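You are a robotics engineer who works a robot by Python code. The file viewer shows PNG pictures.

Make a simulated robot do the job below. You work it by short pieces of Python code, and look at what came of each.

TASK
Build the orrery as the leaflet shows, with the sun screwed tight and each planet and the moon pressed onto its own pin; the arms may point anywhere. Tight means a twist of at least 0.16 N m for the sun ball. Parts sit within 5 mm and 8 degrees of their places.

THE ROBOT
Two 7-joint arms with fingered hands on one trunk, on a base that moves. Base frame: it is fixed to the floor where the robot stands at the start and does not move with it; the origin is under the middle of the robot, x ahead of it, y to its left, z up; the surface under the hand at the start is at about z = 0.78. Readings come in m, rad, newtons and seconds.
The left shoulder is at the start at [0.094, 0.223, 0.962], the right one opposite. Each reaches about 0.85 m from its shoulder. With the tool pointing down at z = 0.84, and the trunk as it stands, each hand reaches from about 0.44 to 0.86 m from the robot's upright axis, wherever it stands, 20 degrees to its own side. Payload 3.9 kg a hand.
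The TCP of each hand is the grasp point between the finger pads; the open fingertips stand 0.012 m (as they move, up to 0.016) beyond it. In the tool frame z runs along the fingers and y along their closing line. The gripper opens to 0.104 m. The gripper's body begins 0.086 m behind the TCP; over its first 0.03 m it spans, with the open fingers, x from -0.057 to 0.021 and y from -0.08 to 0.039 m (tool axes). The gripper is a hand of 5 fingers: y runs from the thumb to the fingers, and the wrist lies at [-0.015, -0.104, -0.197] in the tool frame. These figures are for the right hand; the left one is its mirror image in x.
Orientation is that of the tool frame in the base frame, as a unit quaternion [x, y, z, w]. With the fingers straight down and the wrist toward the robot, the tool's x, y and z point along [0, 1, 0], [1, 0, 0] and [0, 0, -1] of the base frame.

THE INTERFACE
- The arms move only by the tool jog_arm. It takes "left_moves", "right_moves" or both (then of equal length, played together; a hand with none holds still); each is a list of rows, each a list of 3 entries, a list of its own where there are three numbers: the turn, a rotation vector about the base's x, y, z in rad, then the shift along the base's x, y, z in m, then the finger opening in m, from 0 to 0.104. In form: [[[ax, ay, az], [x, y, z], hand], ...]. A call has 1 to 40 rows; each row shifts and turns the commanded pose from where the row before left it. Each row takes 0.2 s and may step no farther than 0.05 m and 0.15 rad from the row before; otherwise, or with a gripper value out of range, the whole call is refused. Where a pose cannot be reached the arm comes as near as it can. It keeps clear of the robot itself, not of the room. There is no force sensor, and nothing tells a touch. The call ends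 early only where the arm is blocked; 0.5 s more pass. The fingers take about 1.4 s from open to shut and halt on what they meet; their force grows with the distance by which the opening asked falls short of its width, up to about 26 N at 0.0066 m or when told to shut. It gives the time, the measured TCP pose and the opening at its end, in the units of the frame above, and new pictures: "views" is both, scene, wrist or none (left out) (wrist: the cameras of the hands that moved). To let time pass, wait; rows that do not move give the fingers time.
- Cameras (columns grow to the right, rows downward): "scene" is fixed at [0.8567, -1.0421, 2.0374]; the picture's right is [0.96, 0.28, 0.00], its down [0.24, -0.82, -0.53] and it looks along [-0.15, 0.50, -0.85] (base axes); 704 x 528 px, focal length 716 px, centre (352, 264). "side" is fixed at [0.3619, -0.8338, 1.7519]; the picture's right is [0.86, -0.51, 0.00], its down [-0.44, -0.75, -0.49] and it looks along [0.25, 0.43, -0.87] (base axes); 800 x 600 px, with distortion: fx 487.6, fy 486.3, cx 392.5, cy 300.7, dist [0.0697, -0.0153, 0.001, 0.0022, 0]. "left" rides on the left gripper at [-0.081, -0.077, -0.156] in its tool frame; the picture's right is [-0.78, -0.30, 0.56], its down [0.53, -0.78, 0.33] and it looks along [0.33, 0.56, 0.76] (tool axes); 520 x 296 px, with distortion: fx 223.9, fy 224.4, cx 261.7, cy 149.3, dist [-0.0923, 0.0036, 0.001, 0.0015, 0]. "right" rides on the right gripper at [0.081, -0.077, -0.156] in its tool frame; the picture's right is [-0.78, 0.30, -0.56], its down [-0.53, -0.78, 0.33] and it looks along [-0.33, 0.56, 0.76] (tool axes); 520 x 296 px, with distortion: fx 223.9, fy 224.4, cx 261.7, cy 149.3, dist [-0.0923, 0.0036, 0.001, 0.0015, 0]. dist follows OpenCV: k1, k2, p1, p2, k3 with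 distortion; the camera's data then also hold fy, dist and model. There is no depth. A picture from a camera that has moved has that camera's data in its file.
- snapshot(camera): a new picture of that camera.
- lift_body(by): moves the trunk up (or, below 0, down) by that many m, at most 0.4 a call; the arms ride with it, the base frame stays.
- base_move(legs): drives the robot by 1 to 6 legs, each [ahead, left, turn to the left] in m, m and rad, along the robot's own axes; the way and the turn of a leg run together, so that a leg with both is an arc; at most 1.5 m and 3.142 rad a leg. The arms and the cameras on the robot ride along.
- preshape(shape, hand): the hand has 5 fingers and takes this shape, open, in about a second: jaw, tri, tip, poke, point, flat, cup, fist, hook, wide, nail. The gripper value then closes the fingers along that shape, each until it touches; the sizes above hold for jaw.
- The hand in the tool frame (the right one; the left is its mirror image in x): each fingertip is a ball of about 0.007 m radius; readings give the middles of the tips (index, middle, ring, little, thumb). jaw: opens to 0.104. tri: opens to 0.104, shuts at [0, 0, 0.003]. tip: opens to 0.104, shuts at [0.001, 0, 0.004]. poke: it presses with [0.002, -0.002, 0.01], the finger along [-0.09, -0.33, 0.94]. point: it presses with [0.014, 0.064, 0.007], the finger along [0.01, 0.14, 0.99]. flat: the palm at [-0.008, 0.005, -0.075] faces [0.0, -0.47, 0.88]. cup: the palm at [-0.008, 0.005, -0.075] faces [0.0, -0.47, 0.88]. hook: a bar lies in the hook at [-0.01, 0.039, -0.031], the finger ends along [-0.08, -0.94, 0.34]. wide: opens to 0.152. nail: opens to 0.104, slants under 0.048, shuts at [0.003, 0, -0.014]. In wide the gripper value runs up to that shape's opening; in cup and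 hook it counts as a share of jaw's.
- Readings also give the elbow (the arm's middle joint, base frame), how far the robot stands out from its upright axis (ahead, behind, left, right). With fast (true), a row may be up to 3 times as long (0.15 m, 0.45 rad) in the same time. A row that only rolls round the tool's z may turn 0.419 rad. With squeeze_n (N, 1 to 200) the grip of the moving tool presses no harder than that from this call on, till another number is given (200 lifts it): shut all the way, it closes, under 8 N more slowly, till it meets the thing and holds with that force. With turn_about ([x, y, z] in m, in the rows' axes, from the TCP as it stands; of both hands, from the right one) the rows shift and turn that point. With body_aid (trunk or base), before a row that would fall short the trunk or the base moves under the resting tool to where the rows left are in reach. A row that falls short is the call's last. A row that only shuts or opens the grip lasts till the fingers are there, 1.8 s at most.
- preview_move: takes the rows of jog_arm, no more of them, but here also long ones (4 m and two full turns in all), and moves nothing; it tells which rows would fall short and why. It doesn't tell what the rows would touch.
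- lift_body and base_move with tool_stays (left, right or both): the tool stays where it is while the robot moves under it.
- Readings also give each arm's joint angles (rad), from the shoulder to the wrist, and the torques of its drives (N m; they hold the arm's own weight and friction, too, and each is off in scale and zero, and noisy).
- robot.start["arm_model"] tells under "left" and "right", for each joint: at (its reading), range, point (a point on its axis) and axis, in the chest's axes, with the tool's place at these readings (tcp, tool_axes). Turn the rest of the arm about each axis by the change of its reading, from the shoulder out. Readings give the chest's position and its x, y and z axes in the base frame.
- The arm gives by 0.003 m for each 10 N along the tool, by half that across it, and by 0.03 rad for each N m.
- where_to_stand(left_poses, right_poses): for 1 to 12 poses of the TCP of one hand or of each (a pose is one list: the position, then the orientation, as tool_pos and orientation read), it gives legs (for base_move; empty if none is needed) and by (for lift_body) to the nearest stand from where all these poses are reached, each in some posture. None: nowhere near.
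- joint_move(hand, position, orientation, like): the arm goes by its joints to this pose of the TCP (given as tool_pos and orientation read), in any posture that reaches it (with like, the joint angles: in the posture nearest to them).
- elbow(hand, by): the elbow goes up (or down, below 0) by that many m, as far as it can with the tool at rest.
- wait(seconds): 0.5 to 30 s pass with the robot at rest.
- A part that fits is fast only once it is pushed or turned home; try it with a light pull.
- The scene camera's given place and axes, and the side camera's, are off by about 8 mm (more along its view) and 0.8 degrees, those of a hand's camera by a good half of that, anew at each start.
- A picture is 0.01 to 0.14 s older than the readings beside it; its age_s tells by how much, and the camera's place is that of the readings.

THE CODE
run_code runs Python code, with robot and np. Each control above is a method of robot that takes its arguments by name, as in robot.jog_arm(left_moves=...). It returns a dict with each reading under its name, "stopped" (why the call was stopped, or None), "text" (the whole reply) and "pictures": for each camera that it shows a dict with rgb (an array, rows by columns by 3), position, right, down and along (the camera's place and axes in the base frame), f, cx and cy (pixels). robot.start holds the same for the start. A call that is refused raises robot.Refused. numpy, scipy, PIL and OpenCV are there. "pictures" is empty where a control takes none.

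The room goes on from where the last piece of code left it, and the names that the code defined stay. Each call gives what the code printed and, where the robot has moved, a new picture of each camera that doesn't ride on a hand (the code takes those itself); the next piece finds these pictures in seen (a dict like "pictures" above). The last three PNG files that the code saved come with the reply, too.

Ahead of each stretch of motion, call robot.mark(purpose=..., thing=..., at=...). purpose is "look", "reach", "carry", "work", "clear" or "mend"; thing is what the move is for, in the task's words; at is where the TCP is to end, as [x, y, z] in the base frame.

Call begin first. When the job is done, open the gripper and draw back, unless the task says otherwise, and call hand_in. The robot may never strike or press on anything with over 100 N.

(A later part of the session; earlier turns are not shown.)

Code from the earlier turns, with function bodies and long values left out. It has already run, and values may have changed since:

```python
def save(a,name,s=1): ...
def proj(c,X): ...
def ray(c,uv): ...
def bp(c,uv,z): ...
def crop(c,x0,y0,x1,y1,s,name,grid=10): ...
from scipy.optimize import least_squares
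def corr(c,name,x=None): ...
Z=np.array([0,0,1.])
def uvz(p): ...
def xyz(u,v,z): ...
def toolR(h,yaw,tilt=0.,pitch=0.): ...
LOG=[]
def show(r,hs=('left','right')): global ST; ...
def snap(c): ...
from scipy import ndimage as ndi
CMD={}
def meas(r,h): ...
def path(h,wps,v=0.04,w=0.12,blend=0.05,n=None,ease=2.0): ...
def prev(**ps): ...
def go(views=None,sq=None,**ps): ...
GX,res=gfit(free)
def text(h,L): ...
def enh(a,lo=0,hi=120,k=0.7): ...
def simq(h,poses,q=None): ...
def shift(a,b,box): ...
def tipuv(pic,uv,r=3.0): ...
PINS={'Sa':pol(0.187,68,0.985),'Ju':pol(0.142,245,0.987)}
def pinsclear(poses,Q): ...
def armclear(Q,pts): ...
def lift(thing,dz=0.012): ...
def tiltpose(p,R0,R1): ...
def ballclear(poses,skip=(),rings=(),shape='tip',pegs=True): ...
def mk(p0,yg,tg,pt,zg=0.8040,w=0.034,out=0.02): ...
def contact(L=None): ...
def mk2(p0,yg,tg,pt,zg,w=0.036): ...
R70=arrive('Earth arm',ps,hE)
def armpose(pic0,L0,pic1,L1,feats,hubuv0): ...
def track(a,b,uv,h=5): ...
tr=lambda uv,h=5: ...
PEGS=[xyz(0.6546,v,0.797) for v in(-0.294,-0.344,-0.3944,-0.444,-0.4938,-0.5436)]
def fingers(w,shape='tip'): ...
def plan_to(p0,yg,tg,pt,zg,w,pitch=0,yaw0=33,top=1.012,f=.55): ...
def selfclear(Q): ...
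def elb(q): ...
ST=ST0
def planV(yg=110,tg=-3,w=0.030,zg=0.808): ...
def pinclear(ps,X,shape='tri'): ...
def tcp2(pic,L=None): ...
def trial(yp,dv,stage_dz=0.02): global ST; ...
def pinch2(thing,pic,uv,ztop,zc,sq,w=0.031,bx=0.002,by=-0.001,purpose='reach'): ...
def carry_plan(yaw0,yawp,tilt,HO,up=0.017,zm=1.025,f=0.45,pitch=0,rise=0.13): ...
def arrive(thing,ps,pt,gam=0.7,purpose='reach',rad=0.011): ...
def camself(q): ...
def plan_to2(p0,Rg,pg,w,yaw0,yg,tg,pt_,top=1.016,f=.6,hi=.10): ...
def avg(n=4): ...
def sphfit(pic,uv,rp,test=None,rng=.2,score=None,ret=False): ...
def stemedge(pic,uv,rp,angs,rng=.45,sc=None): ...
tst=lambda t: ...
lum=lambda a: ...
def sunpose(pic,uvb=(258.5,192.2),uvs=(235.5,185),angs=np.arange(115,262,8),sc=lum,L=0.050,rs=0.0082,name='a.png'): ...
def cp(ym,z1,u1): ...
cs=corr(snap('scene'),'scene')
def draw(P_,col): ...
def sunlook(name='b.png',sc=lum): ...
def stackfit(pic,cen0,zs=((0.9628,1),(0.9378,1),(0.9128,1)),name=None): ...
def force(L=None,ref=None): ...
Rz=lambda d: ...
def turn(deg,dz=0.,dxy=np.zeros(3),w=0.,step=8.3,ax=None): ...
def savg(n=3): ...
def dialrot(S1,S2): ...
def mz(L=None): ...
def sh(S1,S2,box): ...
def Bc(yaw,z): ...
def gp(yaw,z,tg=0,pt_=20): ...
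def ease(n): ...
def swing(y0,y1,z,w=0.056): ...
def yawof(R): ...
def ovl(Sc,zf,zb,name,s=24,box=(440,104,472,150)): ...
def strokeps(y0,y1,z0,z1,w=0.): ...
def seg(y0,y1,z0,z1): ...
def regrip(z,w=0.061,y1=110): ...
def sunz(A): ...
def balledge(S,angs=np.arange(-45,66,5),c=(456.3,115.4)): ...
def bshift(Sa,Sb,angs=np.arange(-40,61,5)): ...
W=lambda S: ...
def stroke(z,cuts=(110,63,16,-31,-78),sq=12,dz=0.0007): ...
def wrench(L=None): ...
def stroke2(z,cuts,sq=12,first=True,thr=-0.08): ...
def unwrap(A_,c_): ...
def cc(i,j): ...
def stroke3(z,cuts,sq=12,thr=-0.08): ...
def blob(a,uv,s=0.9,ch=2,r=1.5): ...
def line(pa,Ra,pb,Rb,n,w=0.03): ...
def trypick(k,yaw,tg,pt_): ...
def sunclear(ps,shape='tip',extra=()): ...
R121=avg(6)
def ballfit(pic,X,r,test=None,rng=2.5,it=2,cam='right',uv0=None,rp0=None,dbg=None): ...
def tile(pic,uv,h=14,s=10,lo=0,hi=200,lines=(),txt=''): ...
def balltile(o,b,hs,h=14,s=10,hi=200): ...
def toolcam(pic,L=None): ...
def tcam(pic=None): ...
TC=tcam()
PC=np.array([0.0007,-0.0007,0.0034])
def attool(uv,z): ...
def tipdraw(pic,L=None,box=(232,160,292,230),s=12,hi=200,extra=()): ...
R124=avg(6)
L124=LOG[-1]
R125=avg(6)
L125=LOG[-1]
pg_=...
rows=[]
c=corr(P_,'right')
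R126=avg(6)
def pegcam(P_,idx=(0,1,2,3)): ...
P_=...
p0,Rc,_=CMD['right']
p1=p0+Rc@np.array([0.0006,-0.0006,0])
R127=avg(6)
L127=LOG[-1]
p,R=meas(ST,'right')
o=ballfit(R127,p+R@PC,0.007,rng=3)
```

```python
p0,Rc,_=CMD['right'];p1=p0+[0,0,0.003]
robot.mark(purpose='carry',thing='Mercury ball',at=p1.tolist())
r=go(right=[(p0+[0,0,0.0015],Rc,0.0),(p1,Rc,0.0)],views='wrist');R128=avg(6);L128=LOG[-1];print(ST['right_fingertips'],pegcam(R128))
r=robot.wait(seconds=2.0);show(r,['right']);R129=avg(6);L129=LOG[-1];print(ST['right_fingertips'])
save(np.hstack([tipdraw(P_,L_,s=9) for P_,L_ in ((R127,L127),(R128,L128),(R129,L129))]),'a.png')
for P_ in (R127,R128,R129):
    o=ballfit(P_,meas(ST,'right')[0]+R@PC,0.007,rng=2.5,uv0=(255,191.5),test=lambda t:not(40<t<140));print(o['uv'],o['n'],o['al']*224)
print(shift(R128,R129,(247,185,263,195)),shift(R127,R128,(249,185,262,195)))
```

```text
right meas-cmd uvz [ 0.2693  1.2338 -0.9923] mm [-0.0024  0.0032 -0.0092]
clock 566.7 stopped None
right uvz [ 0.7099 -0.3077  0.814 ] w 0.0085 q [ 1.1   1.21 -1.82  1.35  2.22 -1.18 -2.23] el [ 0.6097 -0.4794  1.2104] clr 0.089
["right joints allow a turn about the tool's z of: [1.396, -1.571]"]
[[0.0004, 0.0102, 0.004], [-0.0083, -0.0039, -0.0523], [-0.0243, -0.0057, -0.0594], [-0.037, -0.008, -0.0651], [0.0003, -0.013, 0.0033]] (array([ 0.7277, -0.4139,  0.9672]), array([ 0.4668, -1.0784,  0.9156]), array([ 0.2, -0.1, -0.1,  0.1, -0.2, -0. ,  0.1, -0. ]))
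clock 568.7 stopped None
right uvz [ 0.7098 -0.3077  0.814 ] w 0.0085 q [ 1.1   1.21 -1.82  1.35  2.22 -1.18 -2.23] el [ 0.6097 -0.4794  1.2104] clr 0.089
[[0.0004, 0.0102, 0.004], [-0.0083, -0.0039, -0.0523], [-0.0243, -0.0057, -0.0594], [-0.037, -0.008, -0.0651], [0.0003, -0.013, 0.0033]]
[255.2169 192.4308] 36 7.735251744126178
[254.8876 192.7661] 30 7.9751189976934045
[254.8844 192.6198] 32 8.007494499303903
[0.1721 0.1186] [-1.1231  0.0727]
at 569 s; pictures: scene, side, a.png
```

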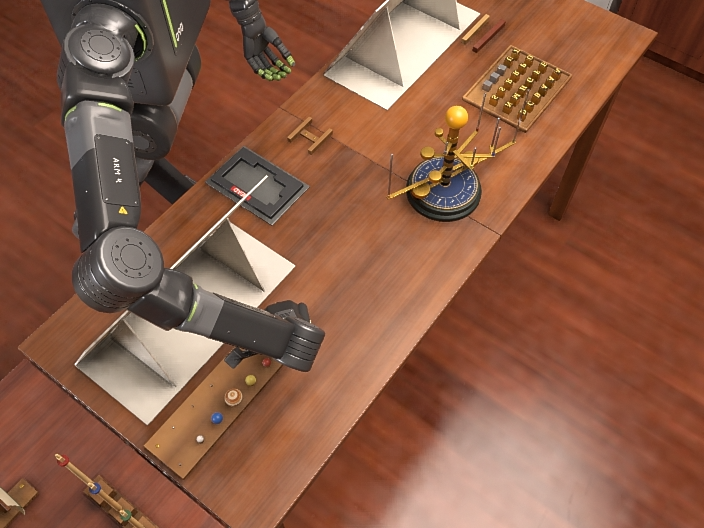

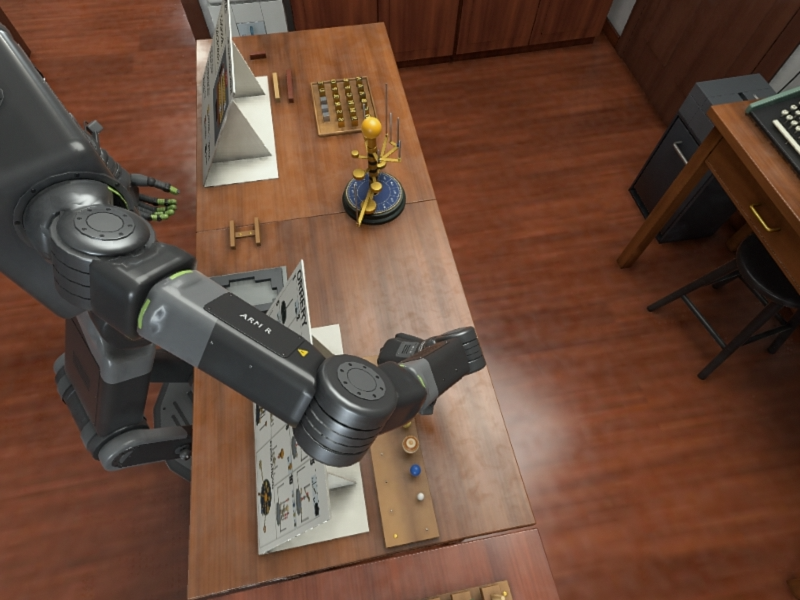

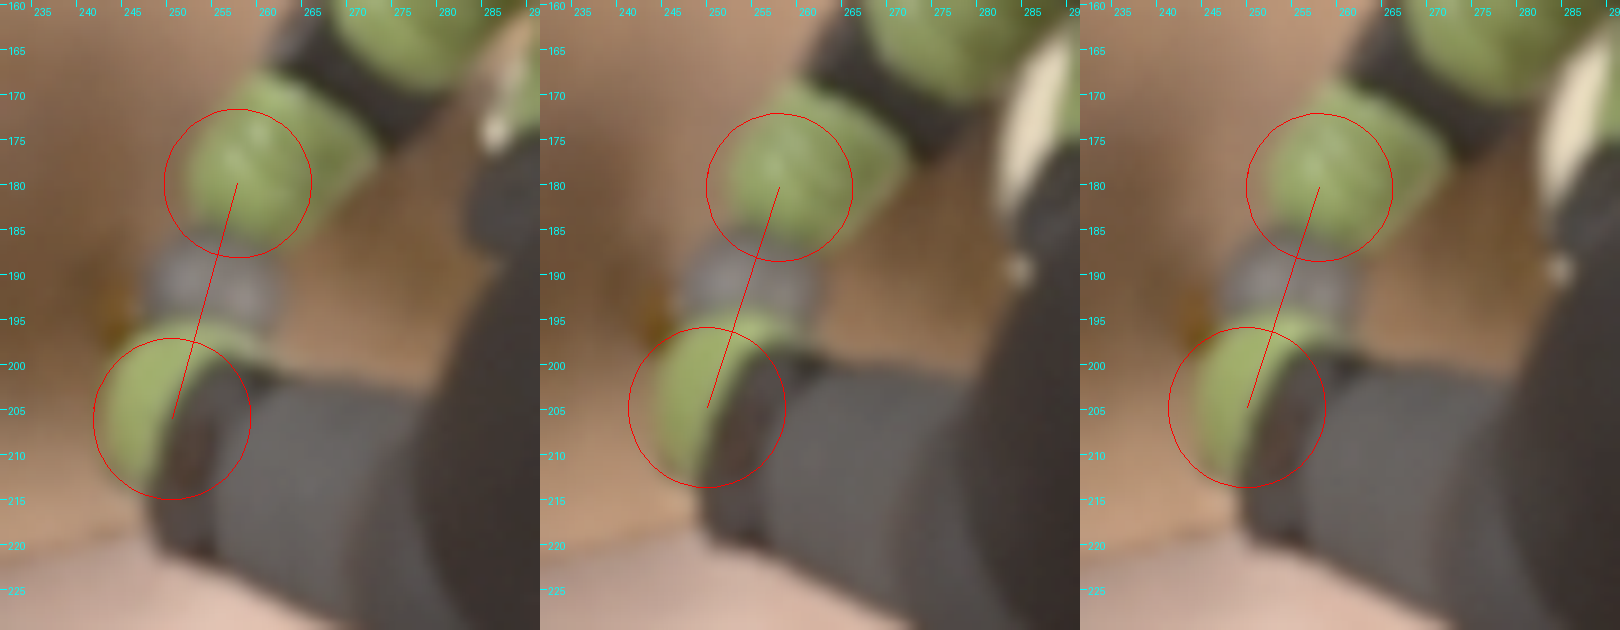

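```python
p0,Rc,_=CMD['right'];p1=p0+[0,0,0.014]
robot.mark(purpose='carry',thing='Mercury ball',at=p1.tolist())
r=go(right=[(p0+[0,0,0.003],Rc,0.0),(p0+[0,0,0.009],Rc,0.0),(p1,Rc,0.0)],views='wrist');R130=avg(6);L130=LOG[-1];print(ST['right_fingertips'])
r=robot.wait(seconds=1.5);show(r,['right']);R131=avg(6);L131=LOG[-1];print(ST['right_fingertips'])
save(np.hstack([tipdraw(P_,L_,s=9) for P_,L_ in ((R129,L129),(R130,L130),(R131,L131))]),'a.png')
for P_ in (R129,R130,R131):
    o=ballfit(P_,meas(ST,'right')[0]+R@PC,0.007,rng=2.5,uv0=(255,191.5),test=lambda t:not(40<t<140));print(o['uv'],o['n'],o['al']*224)
print(shift(R130,R131,(247,185,263,195)),shift(R129,R130,(249,185,262,195)))
```

```text
right meas-cmd uvz [-0.7396  2.2497 -0.7923] mm [-0.0052  0.0035 -0.0073]
clock 569.7 stopped None
right uvz [ 0.7089 -0.3067  0.8282] w 0.0091 q [ 1.12  1.24 -1.81  1.39  2.2  -1.2  -2.2 ] el [ 0.6078 -0.4833  1.2122] clr 0.093
["right joints allow a turn about the tool's z of: [1.396, -1.571]"]
[[0.0004, 0.0102, 0.004], [-0.0083, -0.0039, -0.0523], [-0.0243, -0.0057, -0.0594], [-0.037, -0.008, -0.0651], [0.0004, -0.0135, 0.0014]]
clock 571.2 stopped None
right uvz [ 0.709  -0.3067  0.8279] w 0.0091 q [ 1.12  1.24 -1.81  1.39  2.21 -1.2  -2.2 ] el [ 0.6078 -0.4833  1.2122] clr 0.093
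[[0.0004, 0.0102, 0.004], [-0.0083, -0.0039, -0.0523], [-0.0243, -0.0057, -0.0594], [-0.037, -0.008, -0.0651], [0.0004, -0.0135, 0.0014]]
[254.8765 192.6299] 33 8.010700126866503
[254.5738 192.9478] 32 8.167394860822656
[254.7176 193.0018] 35 8.256944402953339
[-0.0139  0.034 ] [0.047 0.15 ]
at 571 s; pictures: scene, side, a.png
```

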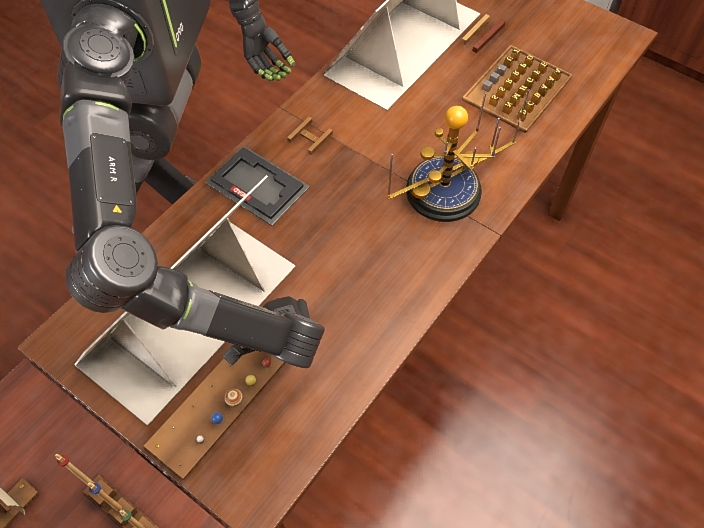

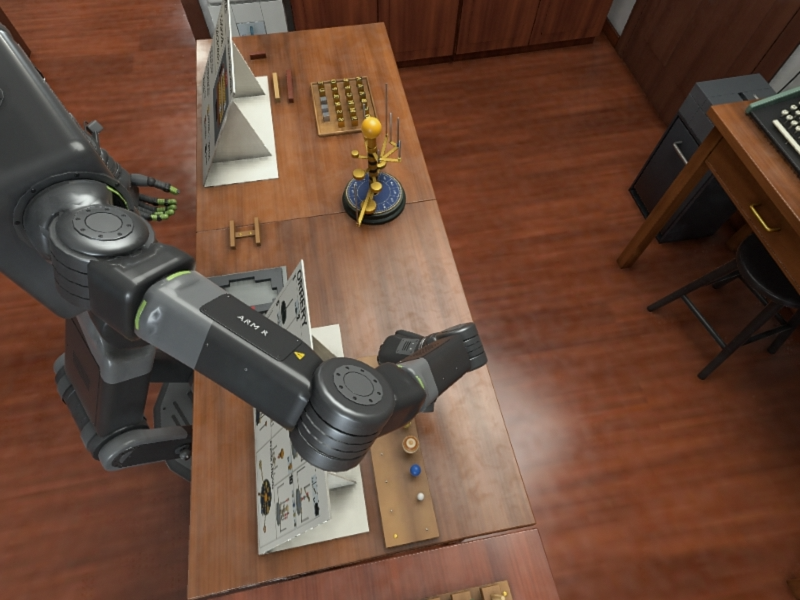

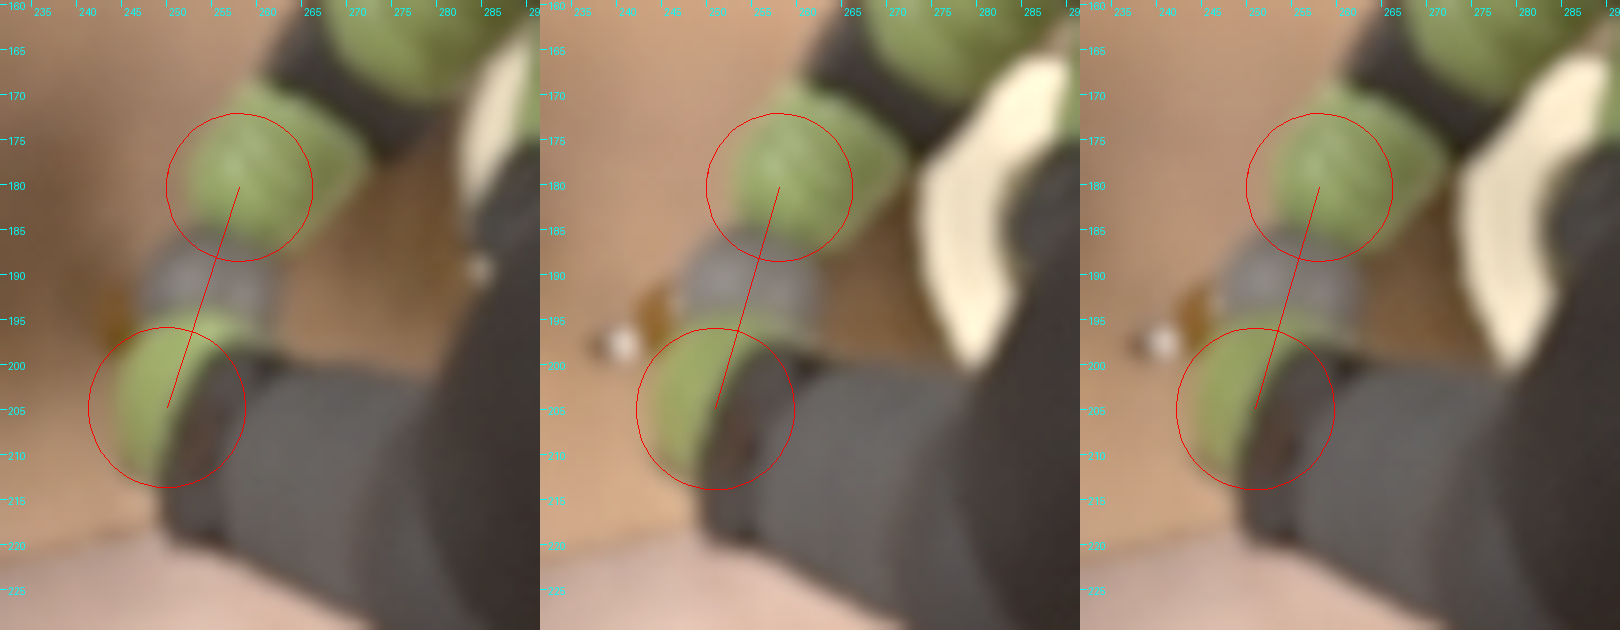

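```python
pegpx=blob(R131['rgb'],(240.7,197.6));print(pegpx,uvz(bp(corr(R131,'right'),pegpx,0.795)),pegcam(R131))
bpx=np.array([254.7,192.9])
for zb in (0.003,0.005,0.007,0.009): print(zb,attool(bpx,zb)*1000,attool(pegpx,zb+0.0264)*1000)
HB=attool(bpx,0.006)
for yaw in (0,12,25,35,45):
    Rg=toolR('right',yaw,0,0);pe=PINS['Me']+[0,0,0.007]-Rg@HB
    print(yaw,sunclear([(pe,Rg,0.011),(pe,Rg,0.024),(pe+[0,0,.02],Rg,0.024)]).round(4),[round(pinclear([(pe,Rg,0.024)],PINS[k],'tip')[0],3) for k in('Ve','Ju')])
def carrypath(p_end,Rend,yaw0,yaw1,mid=None):
    p0,R0,_=CMD['right'];f=lambda a:toolR('right',yaw0+(yaw1-yaw0)*a,0,0)
    return path('right',[(p0+[0,0,.035],None,None),(xyz(0.76,-0.2,0.93),f(.15),None),(xyz(0.775,0.0,1.045),f(.6),None),(p_end+[0,0,.03],Rend,None),(p_end,None,None)],v=0.036,w=0.115,blend=0.05,ease=2.5)
Rg=toolR('right',30,0,0);pe=PINS['Me']+[0,0,0.0145+0.010]-Rg@HB
ps=carrypath(pe,Rg,145,30);Q,cl=simq('right',ps)
print(len(ps),cl.min().round(3),np.abs(Q[:,5]).min().round(2),[round(camself(q),3) for q in Q],Q[-1].round(2),pinsclear(ps,Q).min().round(3),sunclear(ps).min().round(3),ballclear(ps,skip=('bMe',)),selfclear(Q).min())
prev(right=ps)
```

```text
[240.95 197.55] [ 0.7096 -0.3062  0.795 ] (array([ 0.7278, -0.4139,  0.9807]), array([ 0.7132, -0.2819,  1.1876]), array([-0. , -0.2,  0.2, -0.1, -0.4,  0.4,  0.1, -0.1]))
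0.003 [ 0.018  -2.1131  3.    ] [-1.1346 -0.7144 29.4   ]
0.005 [-0.9622 -1.1622  5.    ] [-1.9853  0.114  31.4   ]
0.007 [-1.9425 -0.2113  7.    ] [-2.836   0.9423 33.4   ]
0.009 [-2.9227  0.7396  9.    ] [-3.6868  1.7707 35.4   ]
0 [0.0121 0.014  0.0117] [0.03, 0.087]
12 [0.0155 0.0177 0.0154] [0.028, 0.087]
25 [0.011  0.0127 0.0128] [0.028, 0.082]
35 [0.0071 0.0082 0.0094] [0.03, 0.079]
45 [0.0031 0.0035 0.006 ] [0.032, 0.077]
22 0.098 0.71 [0.093, 0.091, 0.086, 0.083, 0.081, 0.082, 0.086, 0.092, 0.098, 0.104, 0.107, 0.108, 0.108, 0.108, 0.108, 0.108, 0.108, 0.108, 0.108, 0.108, 0.108, 0.108] [ 1.68  0.33 -1.91  1.56  1.02 -1.08  1.42] 0.027 0.011 (0.0297, 'ring', 0, 0) 0.2382809043779705
every row is in reach
right fingertips at the last pose, as now bent (base frame): [[0.772, -0.107, 1.014], [0.761, -0.118, 1.07], [0.761, -0.136, 1.078], [0.762, -0.148, 1.083], [0.75, -0.112, 1.016]]
at 571 s; pictures: scene, side
```

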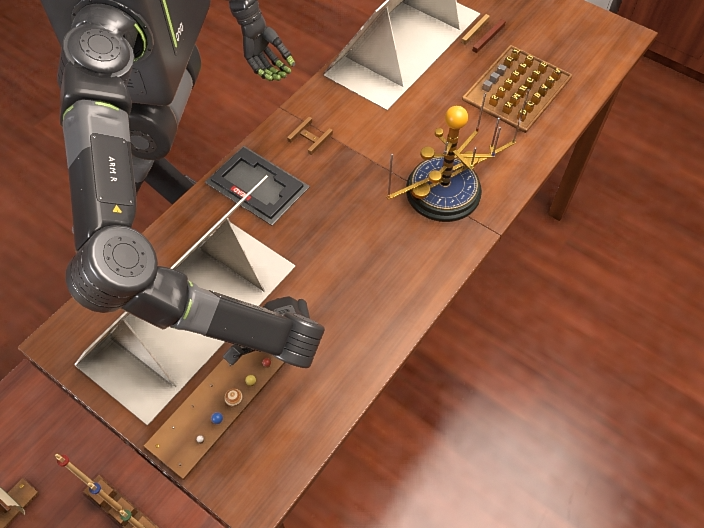

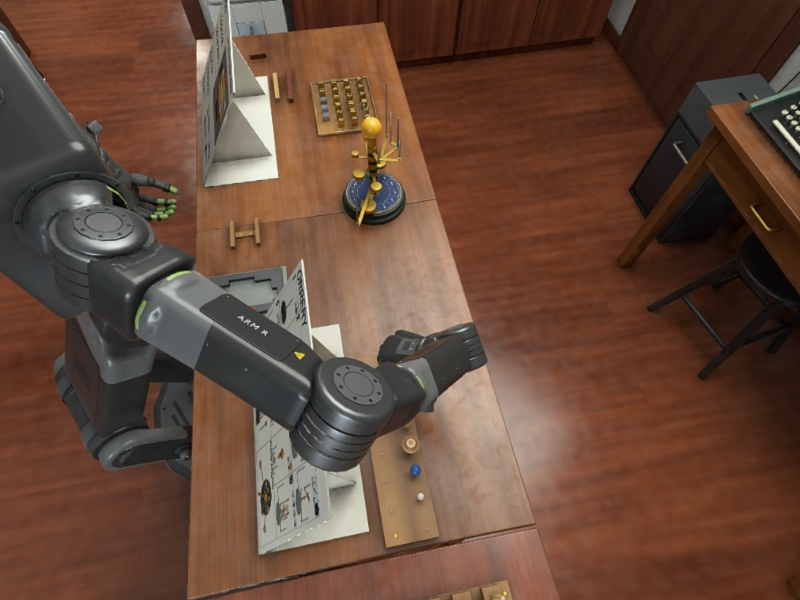

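```python
PT=attool(pegpx,0.032);print(PT)
Rg=toolR('right',22,0,0);pe=PINS['Me']-Rg@PT
ps=carrypath(pe,Rg,145,22);Q,cl=simq('right',ps)
print(len(ps),cl.min().round(3),min(camself(q) for q in Q).round(3),pinsclear(ps,Q).min().round(3),sunclear(ps).min().round(3))
robot.mark(purpose='carry',thing='Mercury ball',at=pe.tolist())
r=go(right=ps,views='wrist');R132=avg(6);L132=LOG[-1];print(ST['right_fingertips'],uvz(tcp2(R132)[1]),(text('right',ST)-res[-1]).round(2))
save(np.hstack([tipdraw(P_,L_,box=(222,160,282,230),s=11) for P_,L_ in ((R131,L131),(R132,L132))]),'a.png')
def sideavg(n=4): return np.mean([snap('side')['rgb'].astype(float) for _ in range(n)],0)
Sa_=savg(6);Sd_=sideavg(6)
save(np.hstack([np.array(crop(enh(Sa_,20,230),425,115,470,165,15,None,grid=5)),np.array(crop(enh(Sd_,20,230),350,110,395,160,15,None,grid=5))]),'b.png')
```

```text
[-0.0022  0.0004  0.032 ]
23 0.099 0.082 0.028 0.012
right meas-cmd uvz [-1.9987  3.6556 -1.2   ] mm [ 0.0061  0.0039 -0.0118]
clock 576.3 stopped None
right uvz [0.7518 0.1599 1.0196] w 0.0088 q [ 1.65  0.29 -1.87  1.54  0.98 -1.21  1.56] el [ 0.682  -0.1859  1.2986] clr 0.184
["right joints allow a turn about the tool's z of: [1.571, -2.269]"]
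[[0.0004, 0.0102, 0.004], [-0.0083, -0.0039, -0.0523], [-0.0243, -0.0057, -0.0594], [-0.037, -0.008, -0.0651], [0.0004, -0.0135, 0.0014]] [0.7515 0.1594 1.0187] [ 0.36  0.16  0.61  0.84 -0.41  0.27 -0.15]
at 576 s; pictures: scene, side, a.png, b.png
```

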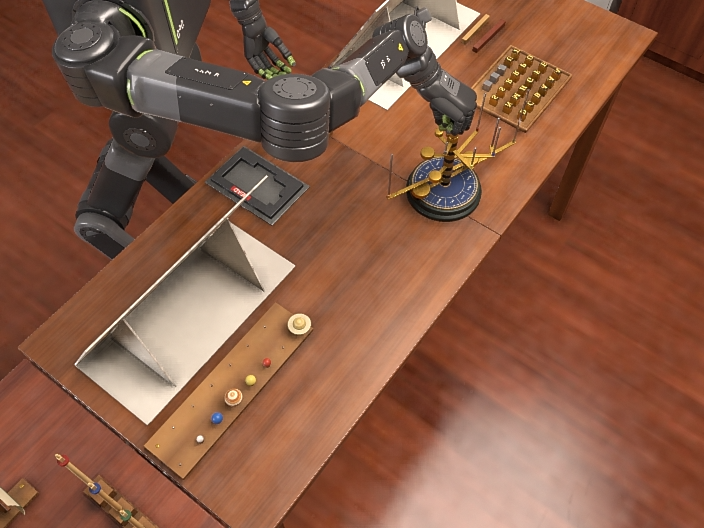

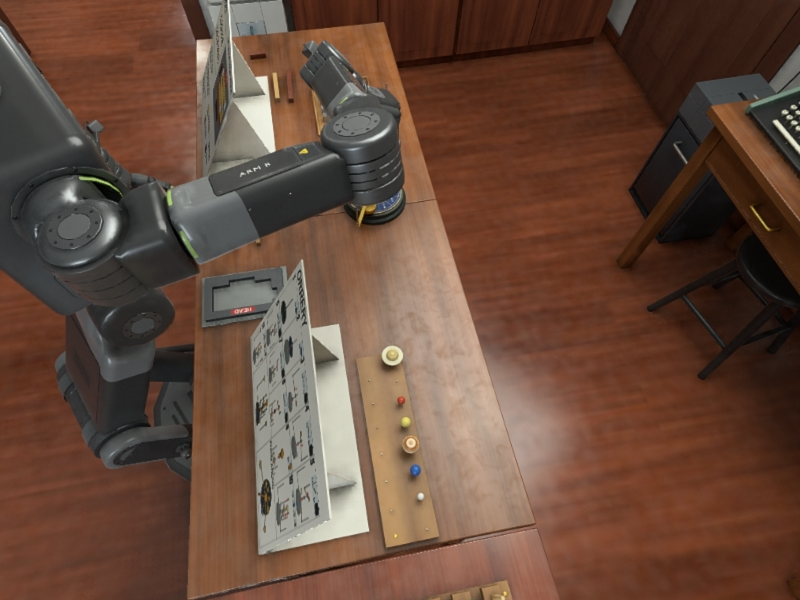

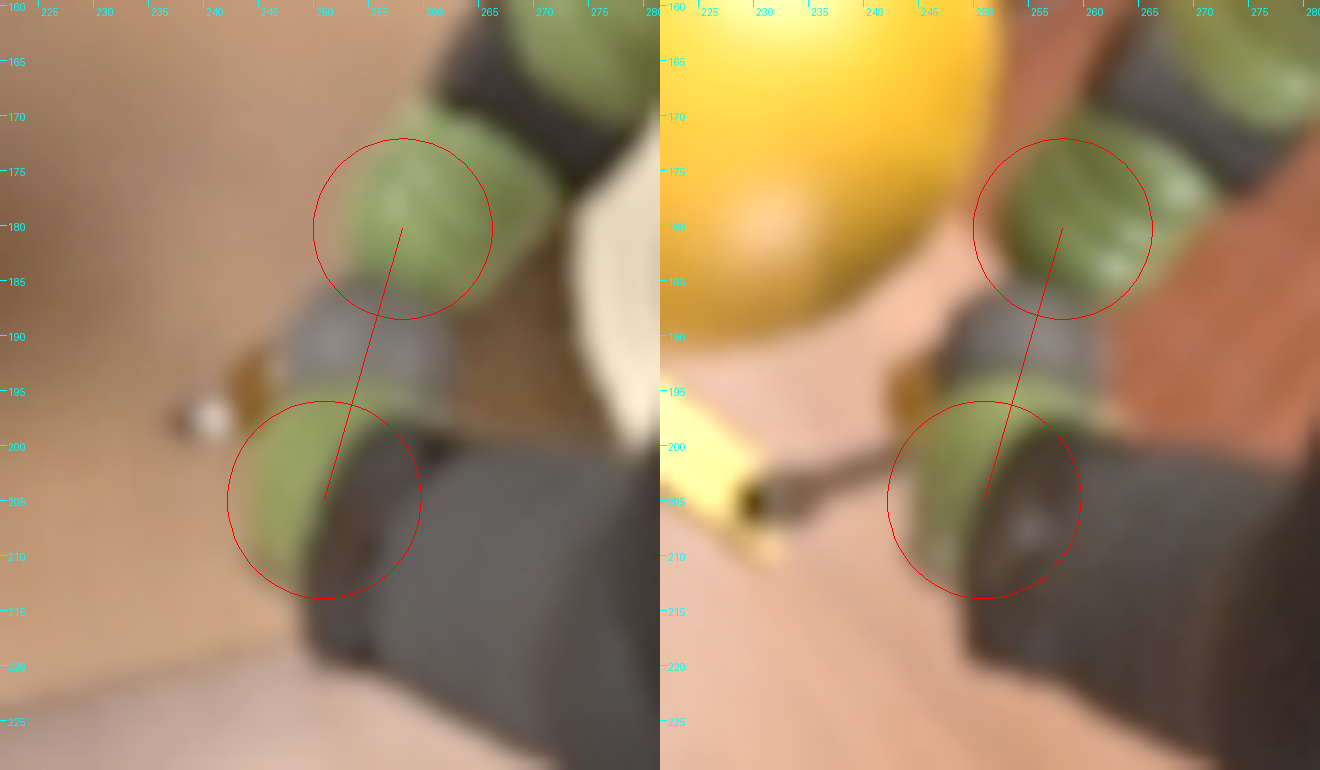

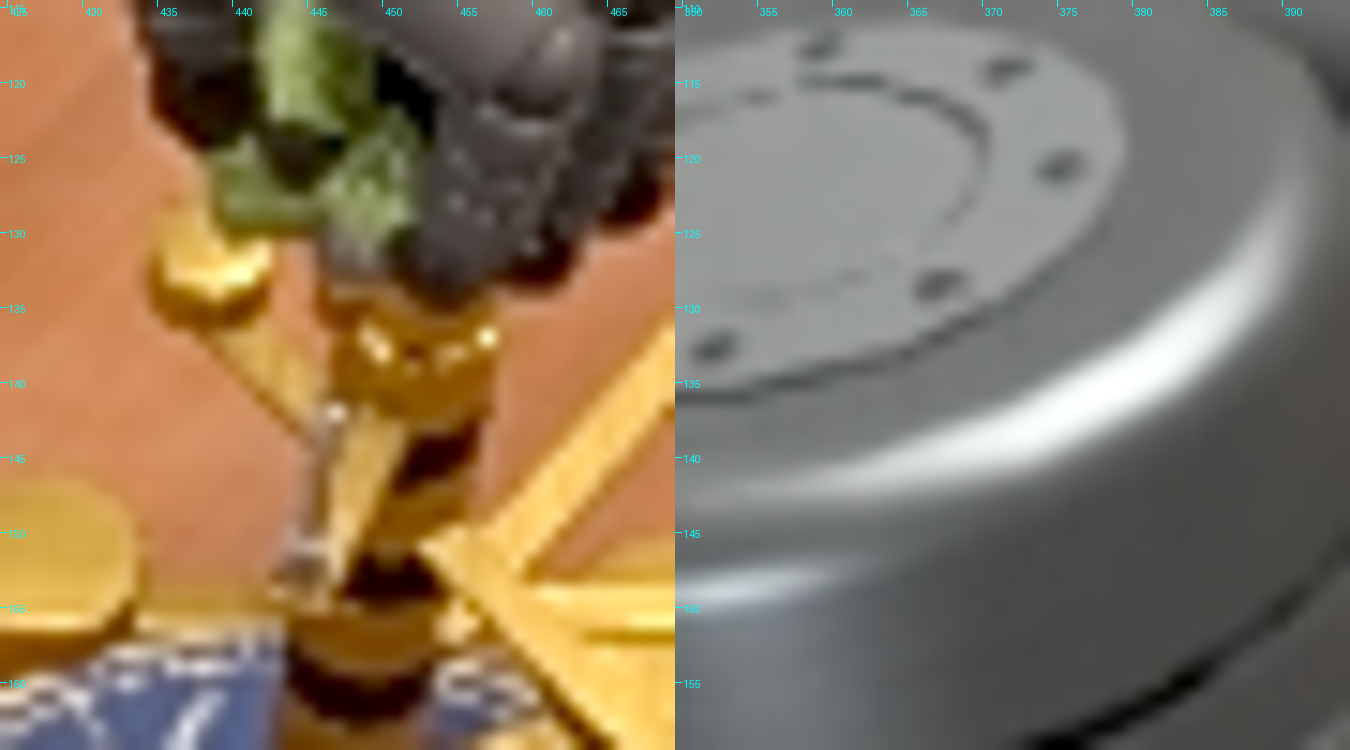

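```python
p0,Rc,_=CMD['right'];e=xyz(0.002,-0.0053,0.0012);p1=p0+e
robot.mark(purpose='carry',thing='Mercury ball',at=p1.tolist())
r=go(right=[(p0+e*.5,Rc,0.0),(p1,Rc,0.0)],views='wrist');R133=avg(6);L133=LOG[-1];print(uvz(tcp2(R133)[1]))
save(np.hstack([tipdraw(P_,L_,box=(224,175,268,215),s=16) for P_,L_ in ((R131,L131),(R133,L133))]),'a.png')
Sb_=savg(8)
save(np.hstack([np.array(crop(enh(S,20,230),435,120,462,158,24,None,grid=5)) for S in (Sa_,Sb_)]),'b.png')
```

```text
right meas-cmd uvz [-1.5766  3.7715 -1.1   ] mm [ 0.0079  0.003  -0.0089]
clock 577.2 stopped None
right uvz [0.7542 0.1547 1.0209] w 0.0088 q [ 1.65  0.31 -1.87  1.55  0.98 -1.21  1.56] el [ 0.6844 -0.1937  1.3   ] clr 0.185
["right joints allow a turn about the tool's z of: [1.571, -2.269]"]
[0.7533 0.1546 1.0201]
at 577 s; pictures: scene, side, a.png, b.png
```

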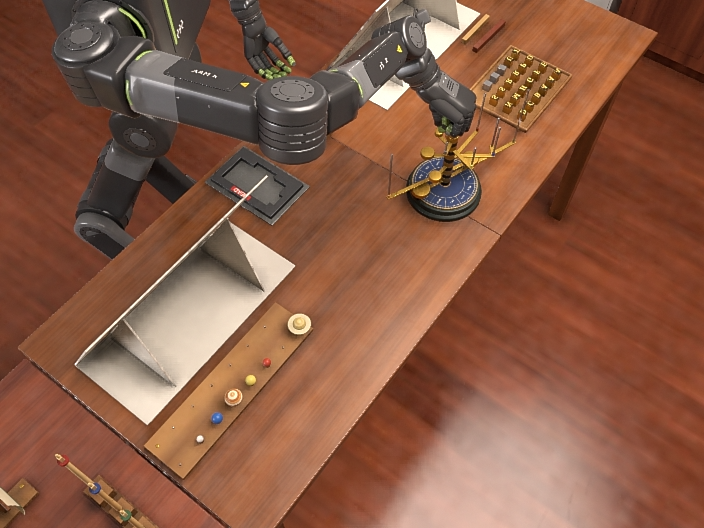

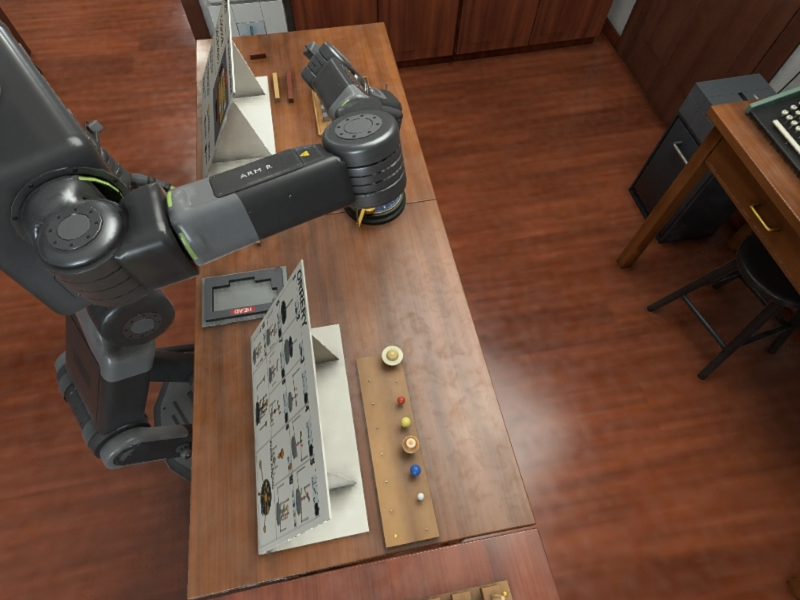

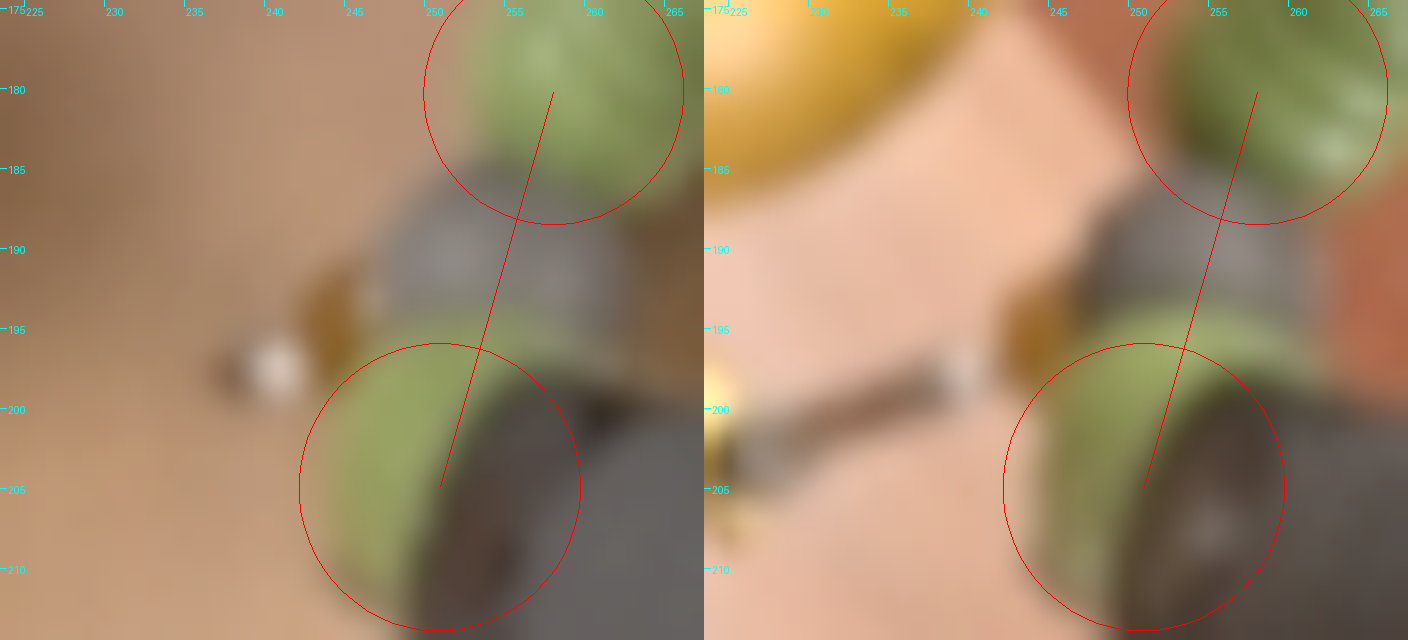

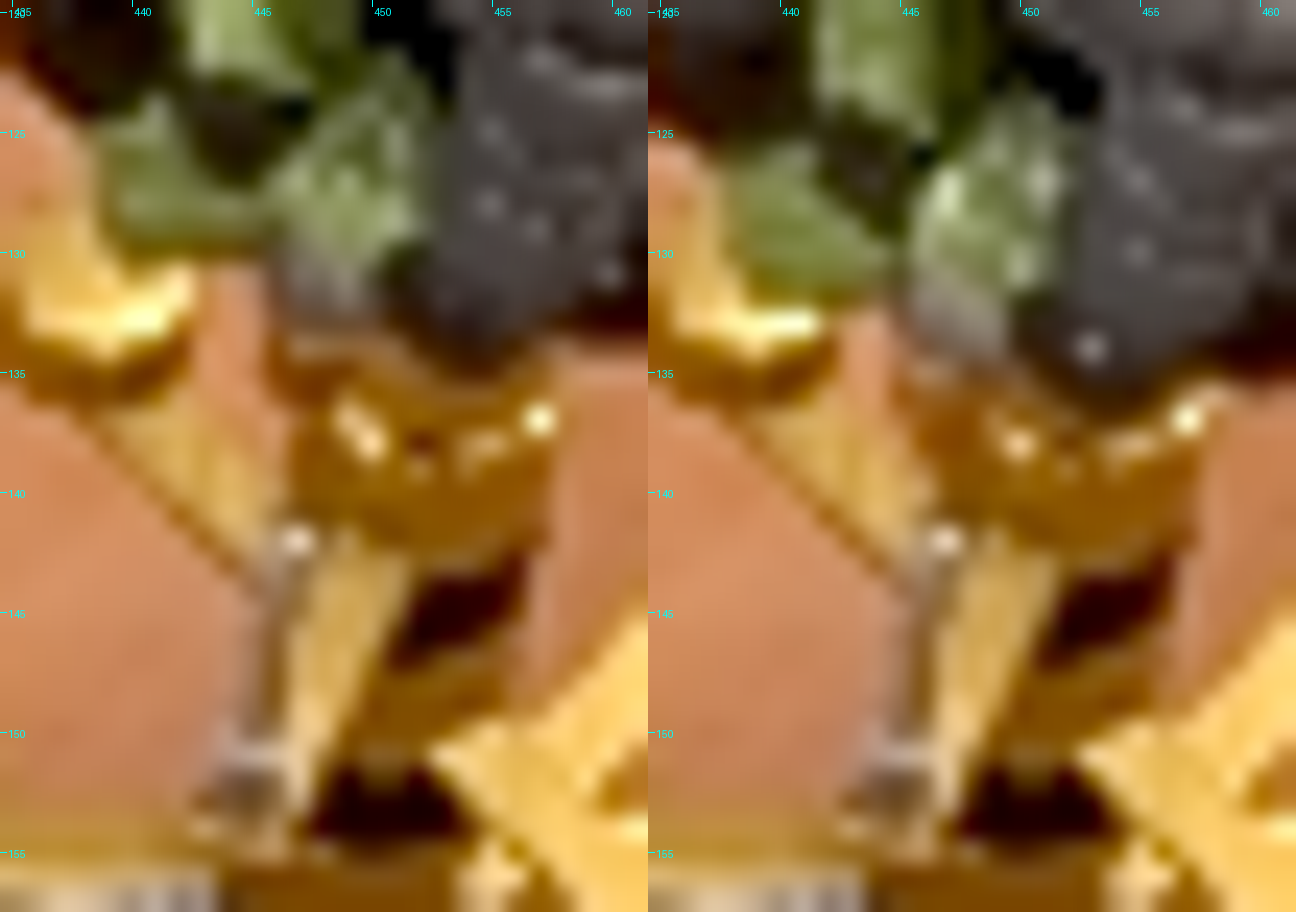

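```python
def reloff(pic,pinpx,ballpx,spin,sball,Xp,zb=0.0075,ws=1.,L=None):
    """ball centre minus pin tip from the hand camera and the scene camera"""
    p,R=meas(L or ST,'right');b=attool(ballpx,zb)
    def f(e):
        o=[proj(TC,b-e@R)[0]-pinpx]
        if spin is not None: o.append(ws*((proj(cs,Xp+e)-proj(cs,Xp))[0]-(np.array(sball)-spin)))
        return np.concatenate(o)
    s_=least_squares(f,[0,0,.02],x_scale=1e-3);C=np.linalg.pinv(s_.jac.T@s_.jac)*0.25**2
    print('e uvz mm',(uvz(s_.x)*1000).round(1),'res',s_.fun.round(2),'sd',(np.sqrt(np.diag(C))*1000).round(1));return s_.x
pinpx=blob(R133['rgb'],(239.7,198));print(pinpx)
o=ballfit(R133,meas(ST,'right')[0],0.007,rng=2.,uv0=(254.7,192.9),test=lambda t:(150<t<250) or t>310 or t<20);print(o['uv'],o['n'],o['al']*224)
reloff(R133,pinpx,(254.7,192.9),(446.6,142.2),(448.4,131.5),PINS['Me'])
reloff(R133,pinpx,(254.7,192.7),(446.6,142.2),(448.6,131.8),PINS['Me'])
for sep in (.022,.024,.026,.028,.030):
    b=attool((254.7,192.9),0.0075);print(sep,'peg',((attool(pegpx,0.0075+sep)-b)*1000).round(1),'pin',((attool(pinpx,0.0075+sep)-b)*1000).round(1))
print(Sb_[128:141,443:452,2].round(0))
```

```text
[239.95 197.2 ]
[254.2506 193.3009] 28 8.026172385922786
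e uvz mm [-1.5 -0.  28.5] res [-0.06  0.39 -0.75  0.15] sd [0.3 0.3 0.5]
e uvz mm [-1.1 -0.1 28. ] res [-0.06  0.4  -0.79  0.15] sd [0.3 0.3 0.5]
0.022 peg [ 1.  -0.7 22. ] pin [ 2.1 -0.9 22. ]
0.024 peg [ 0.2  0.1 24. ] pin [ 1.2 -0.1 24. ]
0.026 peg [-0.7  1.  26. ] pin [ 0.4  0.8 26. ]
0.028 peg [-1.5  1.8 28. ] pin [-0.4  1.6 28. ]
0.03 peg [-2.4  2.6 30. ] pin [-1.3  2.4 30. ]
[[ 23.  22.  23.  79. 141.  62.  53.  53.  82.]
 [ 63.  19.  18.  90.  87.  84.  69.  50.  49.]
 [ 60.  66.  41.  88.  66.  62.  59.  89.  60.]
 [ 42.  41.  33.  73.  86.  64.  56.  97.  55.]
 [ 26.  46.  41.  82.  85.  88.  67.  29.  24.]
 [ 72.  94.  48.  64.  72.  85.  78.  25.  27.]
 [ 74.  85.  63.  47.  56.  62.  64.  25.  22.]
 [ 72.  78.  47.  68.  58.  33.  38.  39.  20.]
 [ 68.  73.  26.  32.  32.  24.  27.  38.  28.]
 [ 66.  64.  44.  25.  14.  13.  45.  25.  28.]
 [ 54.  66.  64.  20.  10.  11.  37. 108.  30.]
 [ 52.  74.  60.  45.  18.  14.  12.  31.  18.]
 [ 56.  74.  72.  72.  22.  16.  17.  21.  18.]]
at 577 s; pictures: none, as the robot has not moved
```

```python
def look2(name='a.png',sbox=(435,122,462,160),prevs=None):
    P_=avg(6);S_=savg(8)
    save(np.hstack([tipdraw(P_,LOG[-1],box=(226,175,270,215),s=19),np.array(crop(enh(S_,20,230),*sbox,20,None,grid=5))[:760]]),name);return P_,S_
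p0,Rc,_=CMD['right'];e=xyz(0.0006,0.0,-0.0105);p1=p0+e
robot.mark(purpose='carry',thing='Mercury ball',at=p1.tolist())
r=go(right=[(p0+e*[.6,.6,.3],Rc,0.0),(p0+e*[1,1,.7],Rc,0.0),(p1,Rc,0.0)]);R134,Sc_=look2();L134=LOG[-1];print(ST['right_fingertips'])
```

```text
right meas-cmd uvz [-0.2018  2.1498 -1.5   ] mm [ 0.0053  0.002  -0.0118]
clock 578.9 stopped None
right uvz [0.7562 0.1531 1.01  ] w 0.0088 q [ 1.63  0.31 -1.88  1.55  0.96 -1.2   1.56] el [ 0.6853 -0.1951  1.2935] clr 0.180
["right joints allow a turn about the tool's z of: [1.571, -2.269]"]
[[0.0004, 0.0102, 0.004], [-0.0083, -0.0039, -0.0523], [-0.0243, -0.0057, -0.0594], [-0.037, -0.008, -0.0651], [0.0004, -0.0135, 0.0014]]
at 579 s; pictures: scene, side, a.png
```

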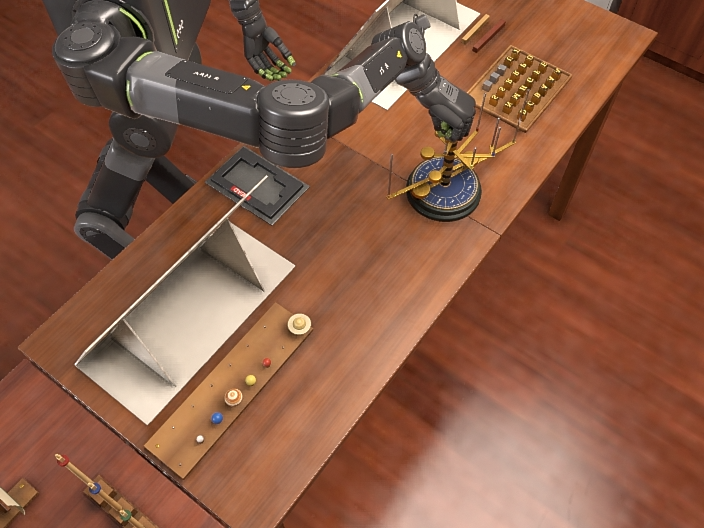

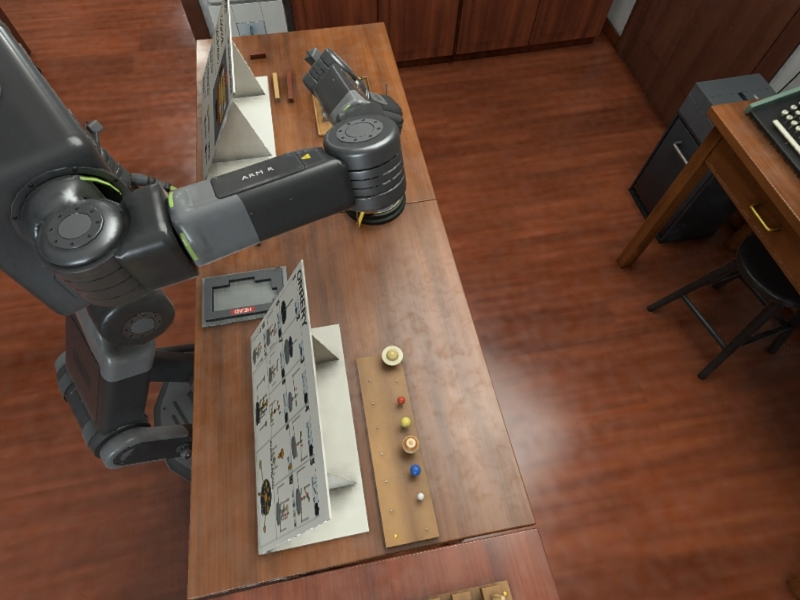

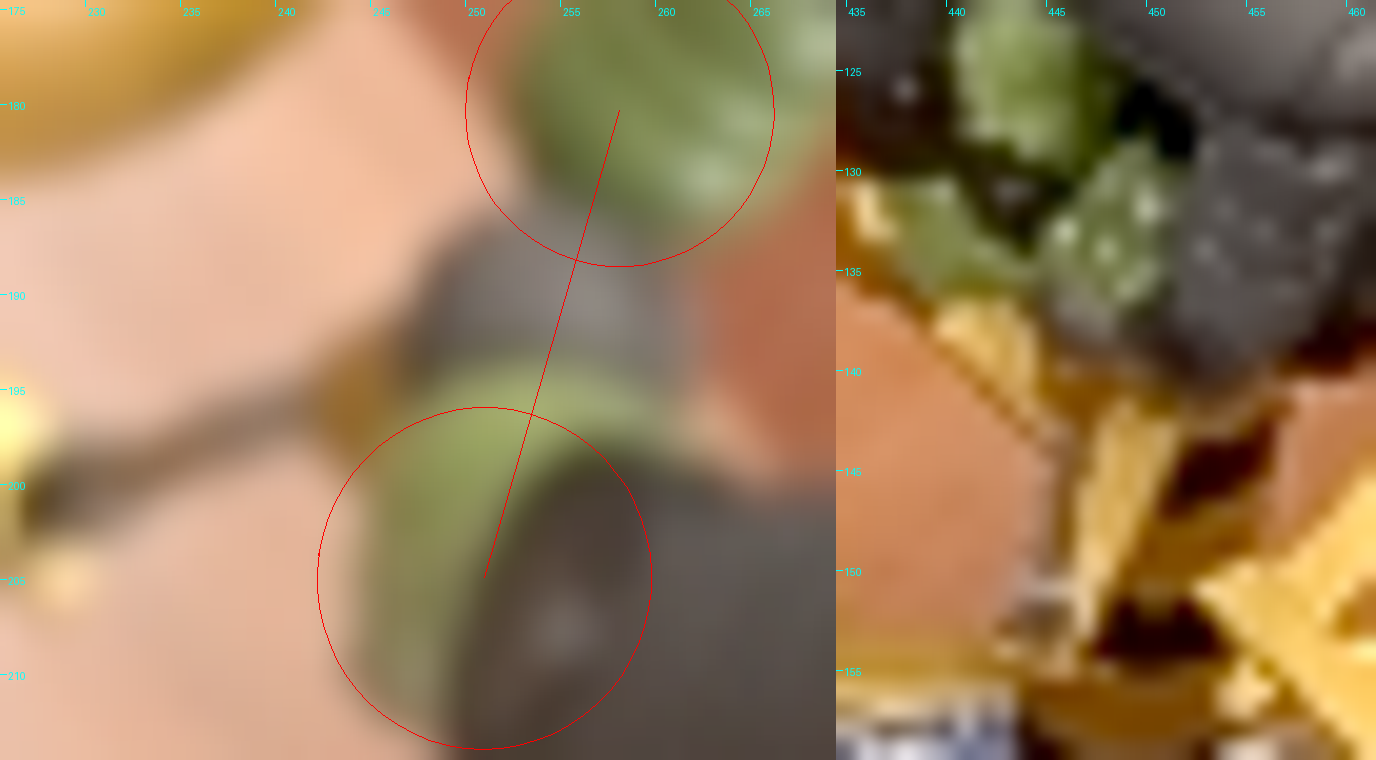

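```python
def shaft(pic,xs,y0,slope=-0.33,half=2.6):
    """dark ridge of a pin: points for columns xs, first guess y0 at xs[0]"""
    a=ndi.gaussian_filter(pic['rgb'].astype(float).mean(2),.5);P_=[]
    for x in xs:
        yy=y0+slope*(x-xs[0])+np.linspace(-half,half,105);v=ndi.map_coordinates(a,[yy,np.full_like(yy,x)],order=3);v=v-np.linspace(v[0],v[-1],len(v));w=np.clip(-v-0.4*(-v).max(),0,None);P_.append((x,(w*yy).sum()/w.sum()))
    return np.array(P_)
def perp(pic,pts,ballpx,zb=0.0075,L=None,zmid=0.035):
    """signed level distance of the pin's plane of sight from the ball's centre, as a move of the hand"""
    p,R=meas(L or ST,'right');R=CMD['right'][1];zt=Z@R;b=attool(ballpx,zb)-TC['position']
    n=np.array([np.cross(zt,np.array(ray(TC,q_)).ravel()) for q_ in pts]);n/=np.linalg.norm(n,axis=1)[:,None];n=n.mean(0);n/=np.linalg.norm(n)
    m=-(b@n)*n;print('move uv mm',(uvz(R@m)*1000).round(2),'dir',uvz(R@n).round(2));return R@m,R@n
bpx=(254.5,193.0)
P1=shaft(R133,np.arange(231,237.1,1),200.7);print(P1[:,1].round(2));perp(R133,P1,bpx)
P2=shaft(R134,np.arange(234,240.1,1),198.4);print(P2[:,1].round(2));m,n=perp(R134,P2,bpx)
perp(R131,[pegpx],bpx)
p0,Rc,_=CMD['right'];e=xyz(-0.0008,0.0014,-0.0005);p1=p0+e
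robot.mark(purpose='carry',thing='Mercury ball',at=p1.tolist())
r=go(right=[(p1,Rc,0.0)]);R135,Sc_=look2();L135=LOG[-1]
P2=shaft(R135,np.arange(234,240.1,1),199.4);print(P2[:,1].round(2));m,n=perp(R135,P2,bpx)
```

```text
[200.88 200.6  200.29 199.94 199.6  199.26 198.98]
move uv mm [0.12 0.28 0.  ] dir [0.4  0.92 0.  ]
[198.66 198.28 197.86 197.46 197.12 196.79 196.44]
move uv mm [0.59 1.39 0.  ] dir [0.39 0.92 0.  ]
move uv mm [0.09 0.21 0.  ] dir [0.4  0.92 0.  ]
right meas-cmd uvz [-0.4459  3.0301 -2.2   ] mm [ 0.0053  0.002  -0.0118]
clock 579.4 stopped None
right uvz [0.7552 0.1553 1.0088] w 0.0088 q [ 1.63  0.31 -1.87  1.54  0.96 -1.2   1.56] el [ 0.6846 -0.1893  1.2925] clr 0.180
["right joints allow a turn about the tool's z of: [1.571, -2.269]"]
[199.72 199.51 199.25 198.93 198.58 198.27 197.93]
move uv mm [0.12 0.26 0.  ] dir [0.4  0.92 0.  ]
at 579 s; pictures: scene, side, a.png
```

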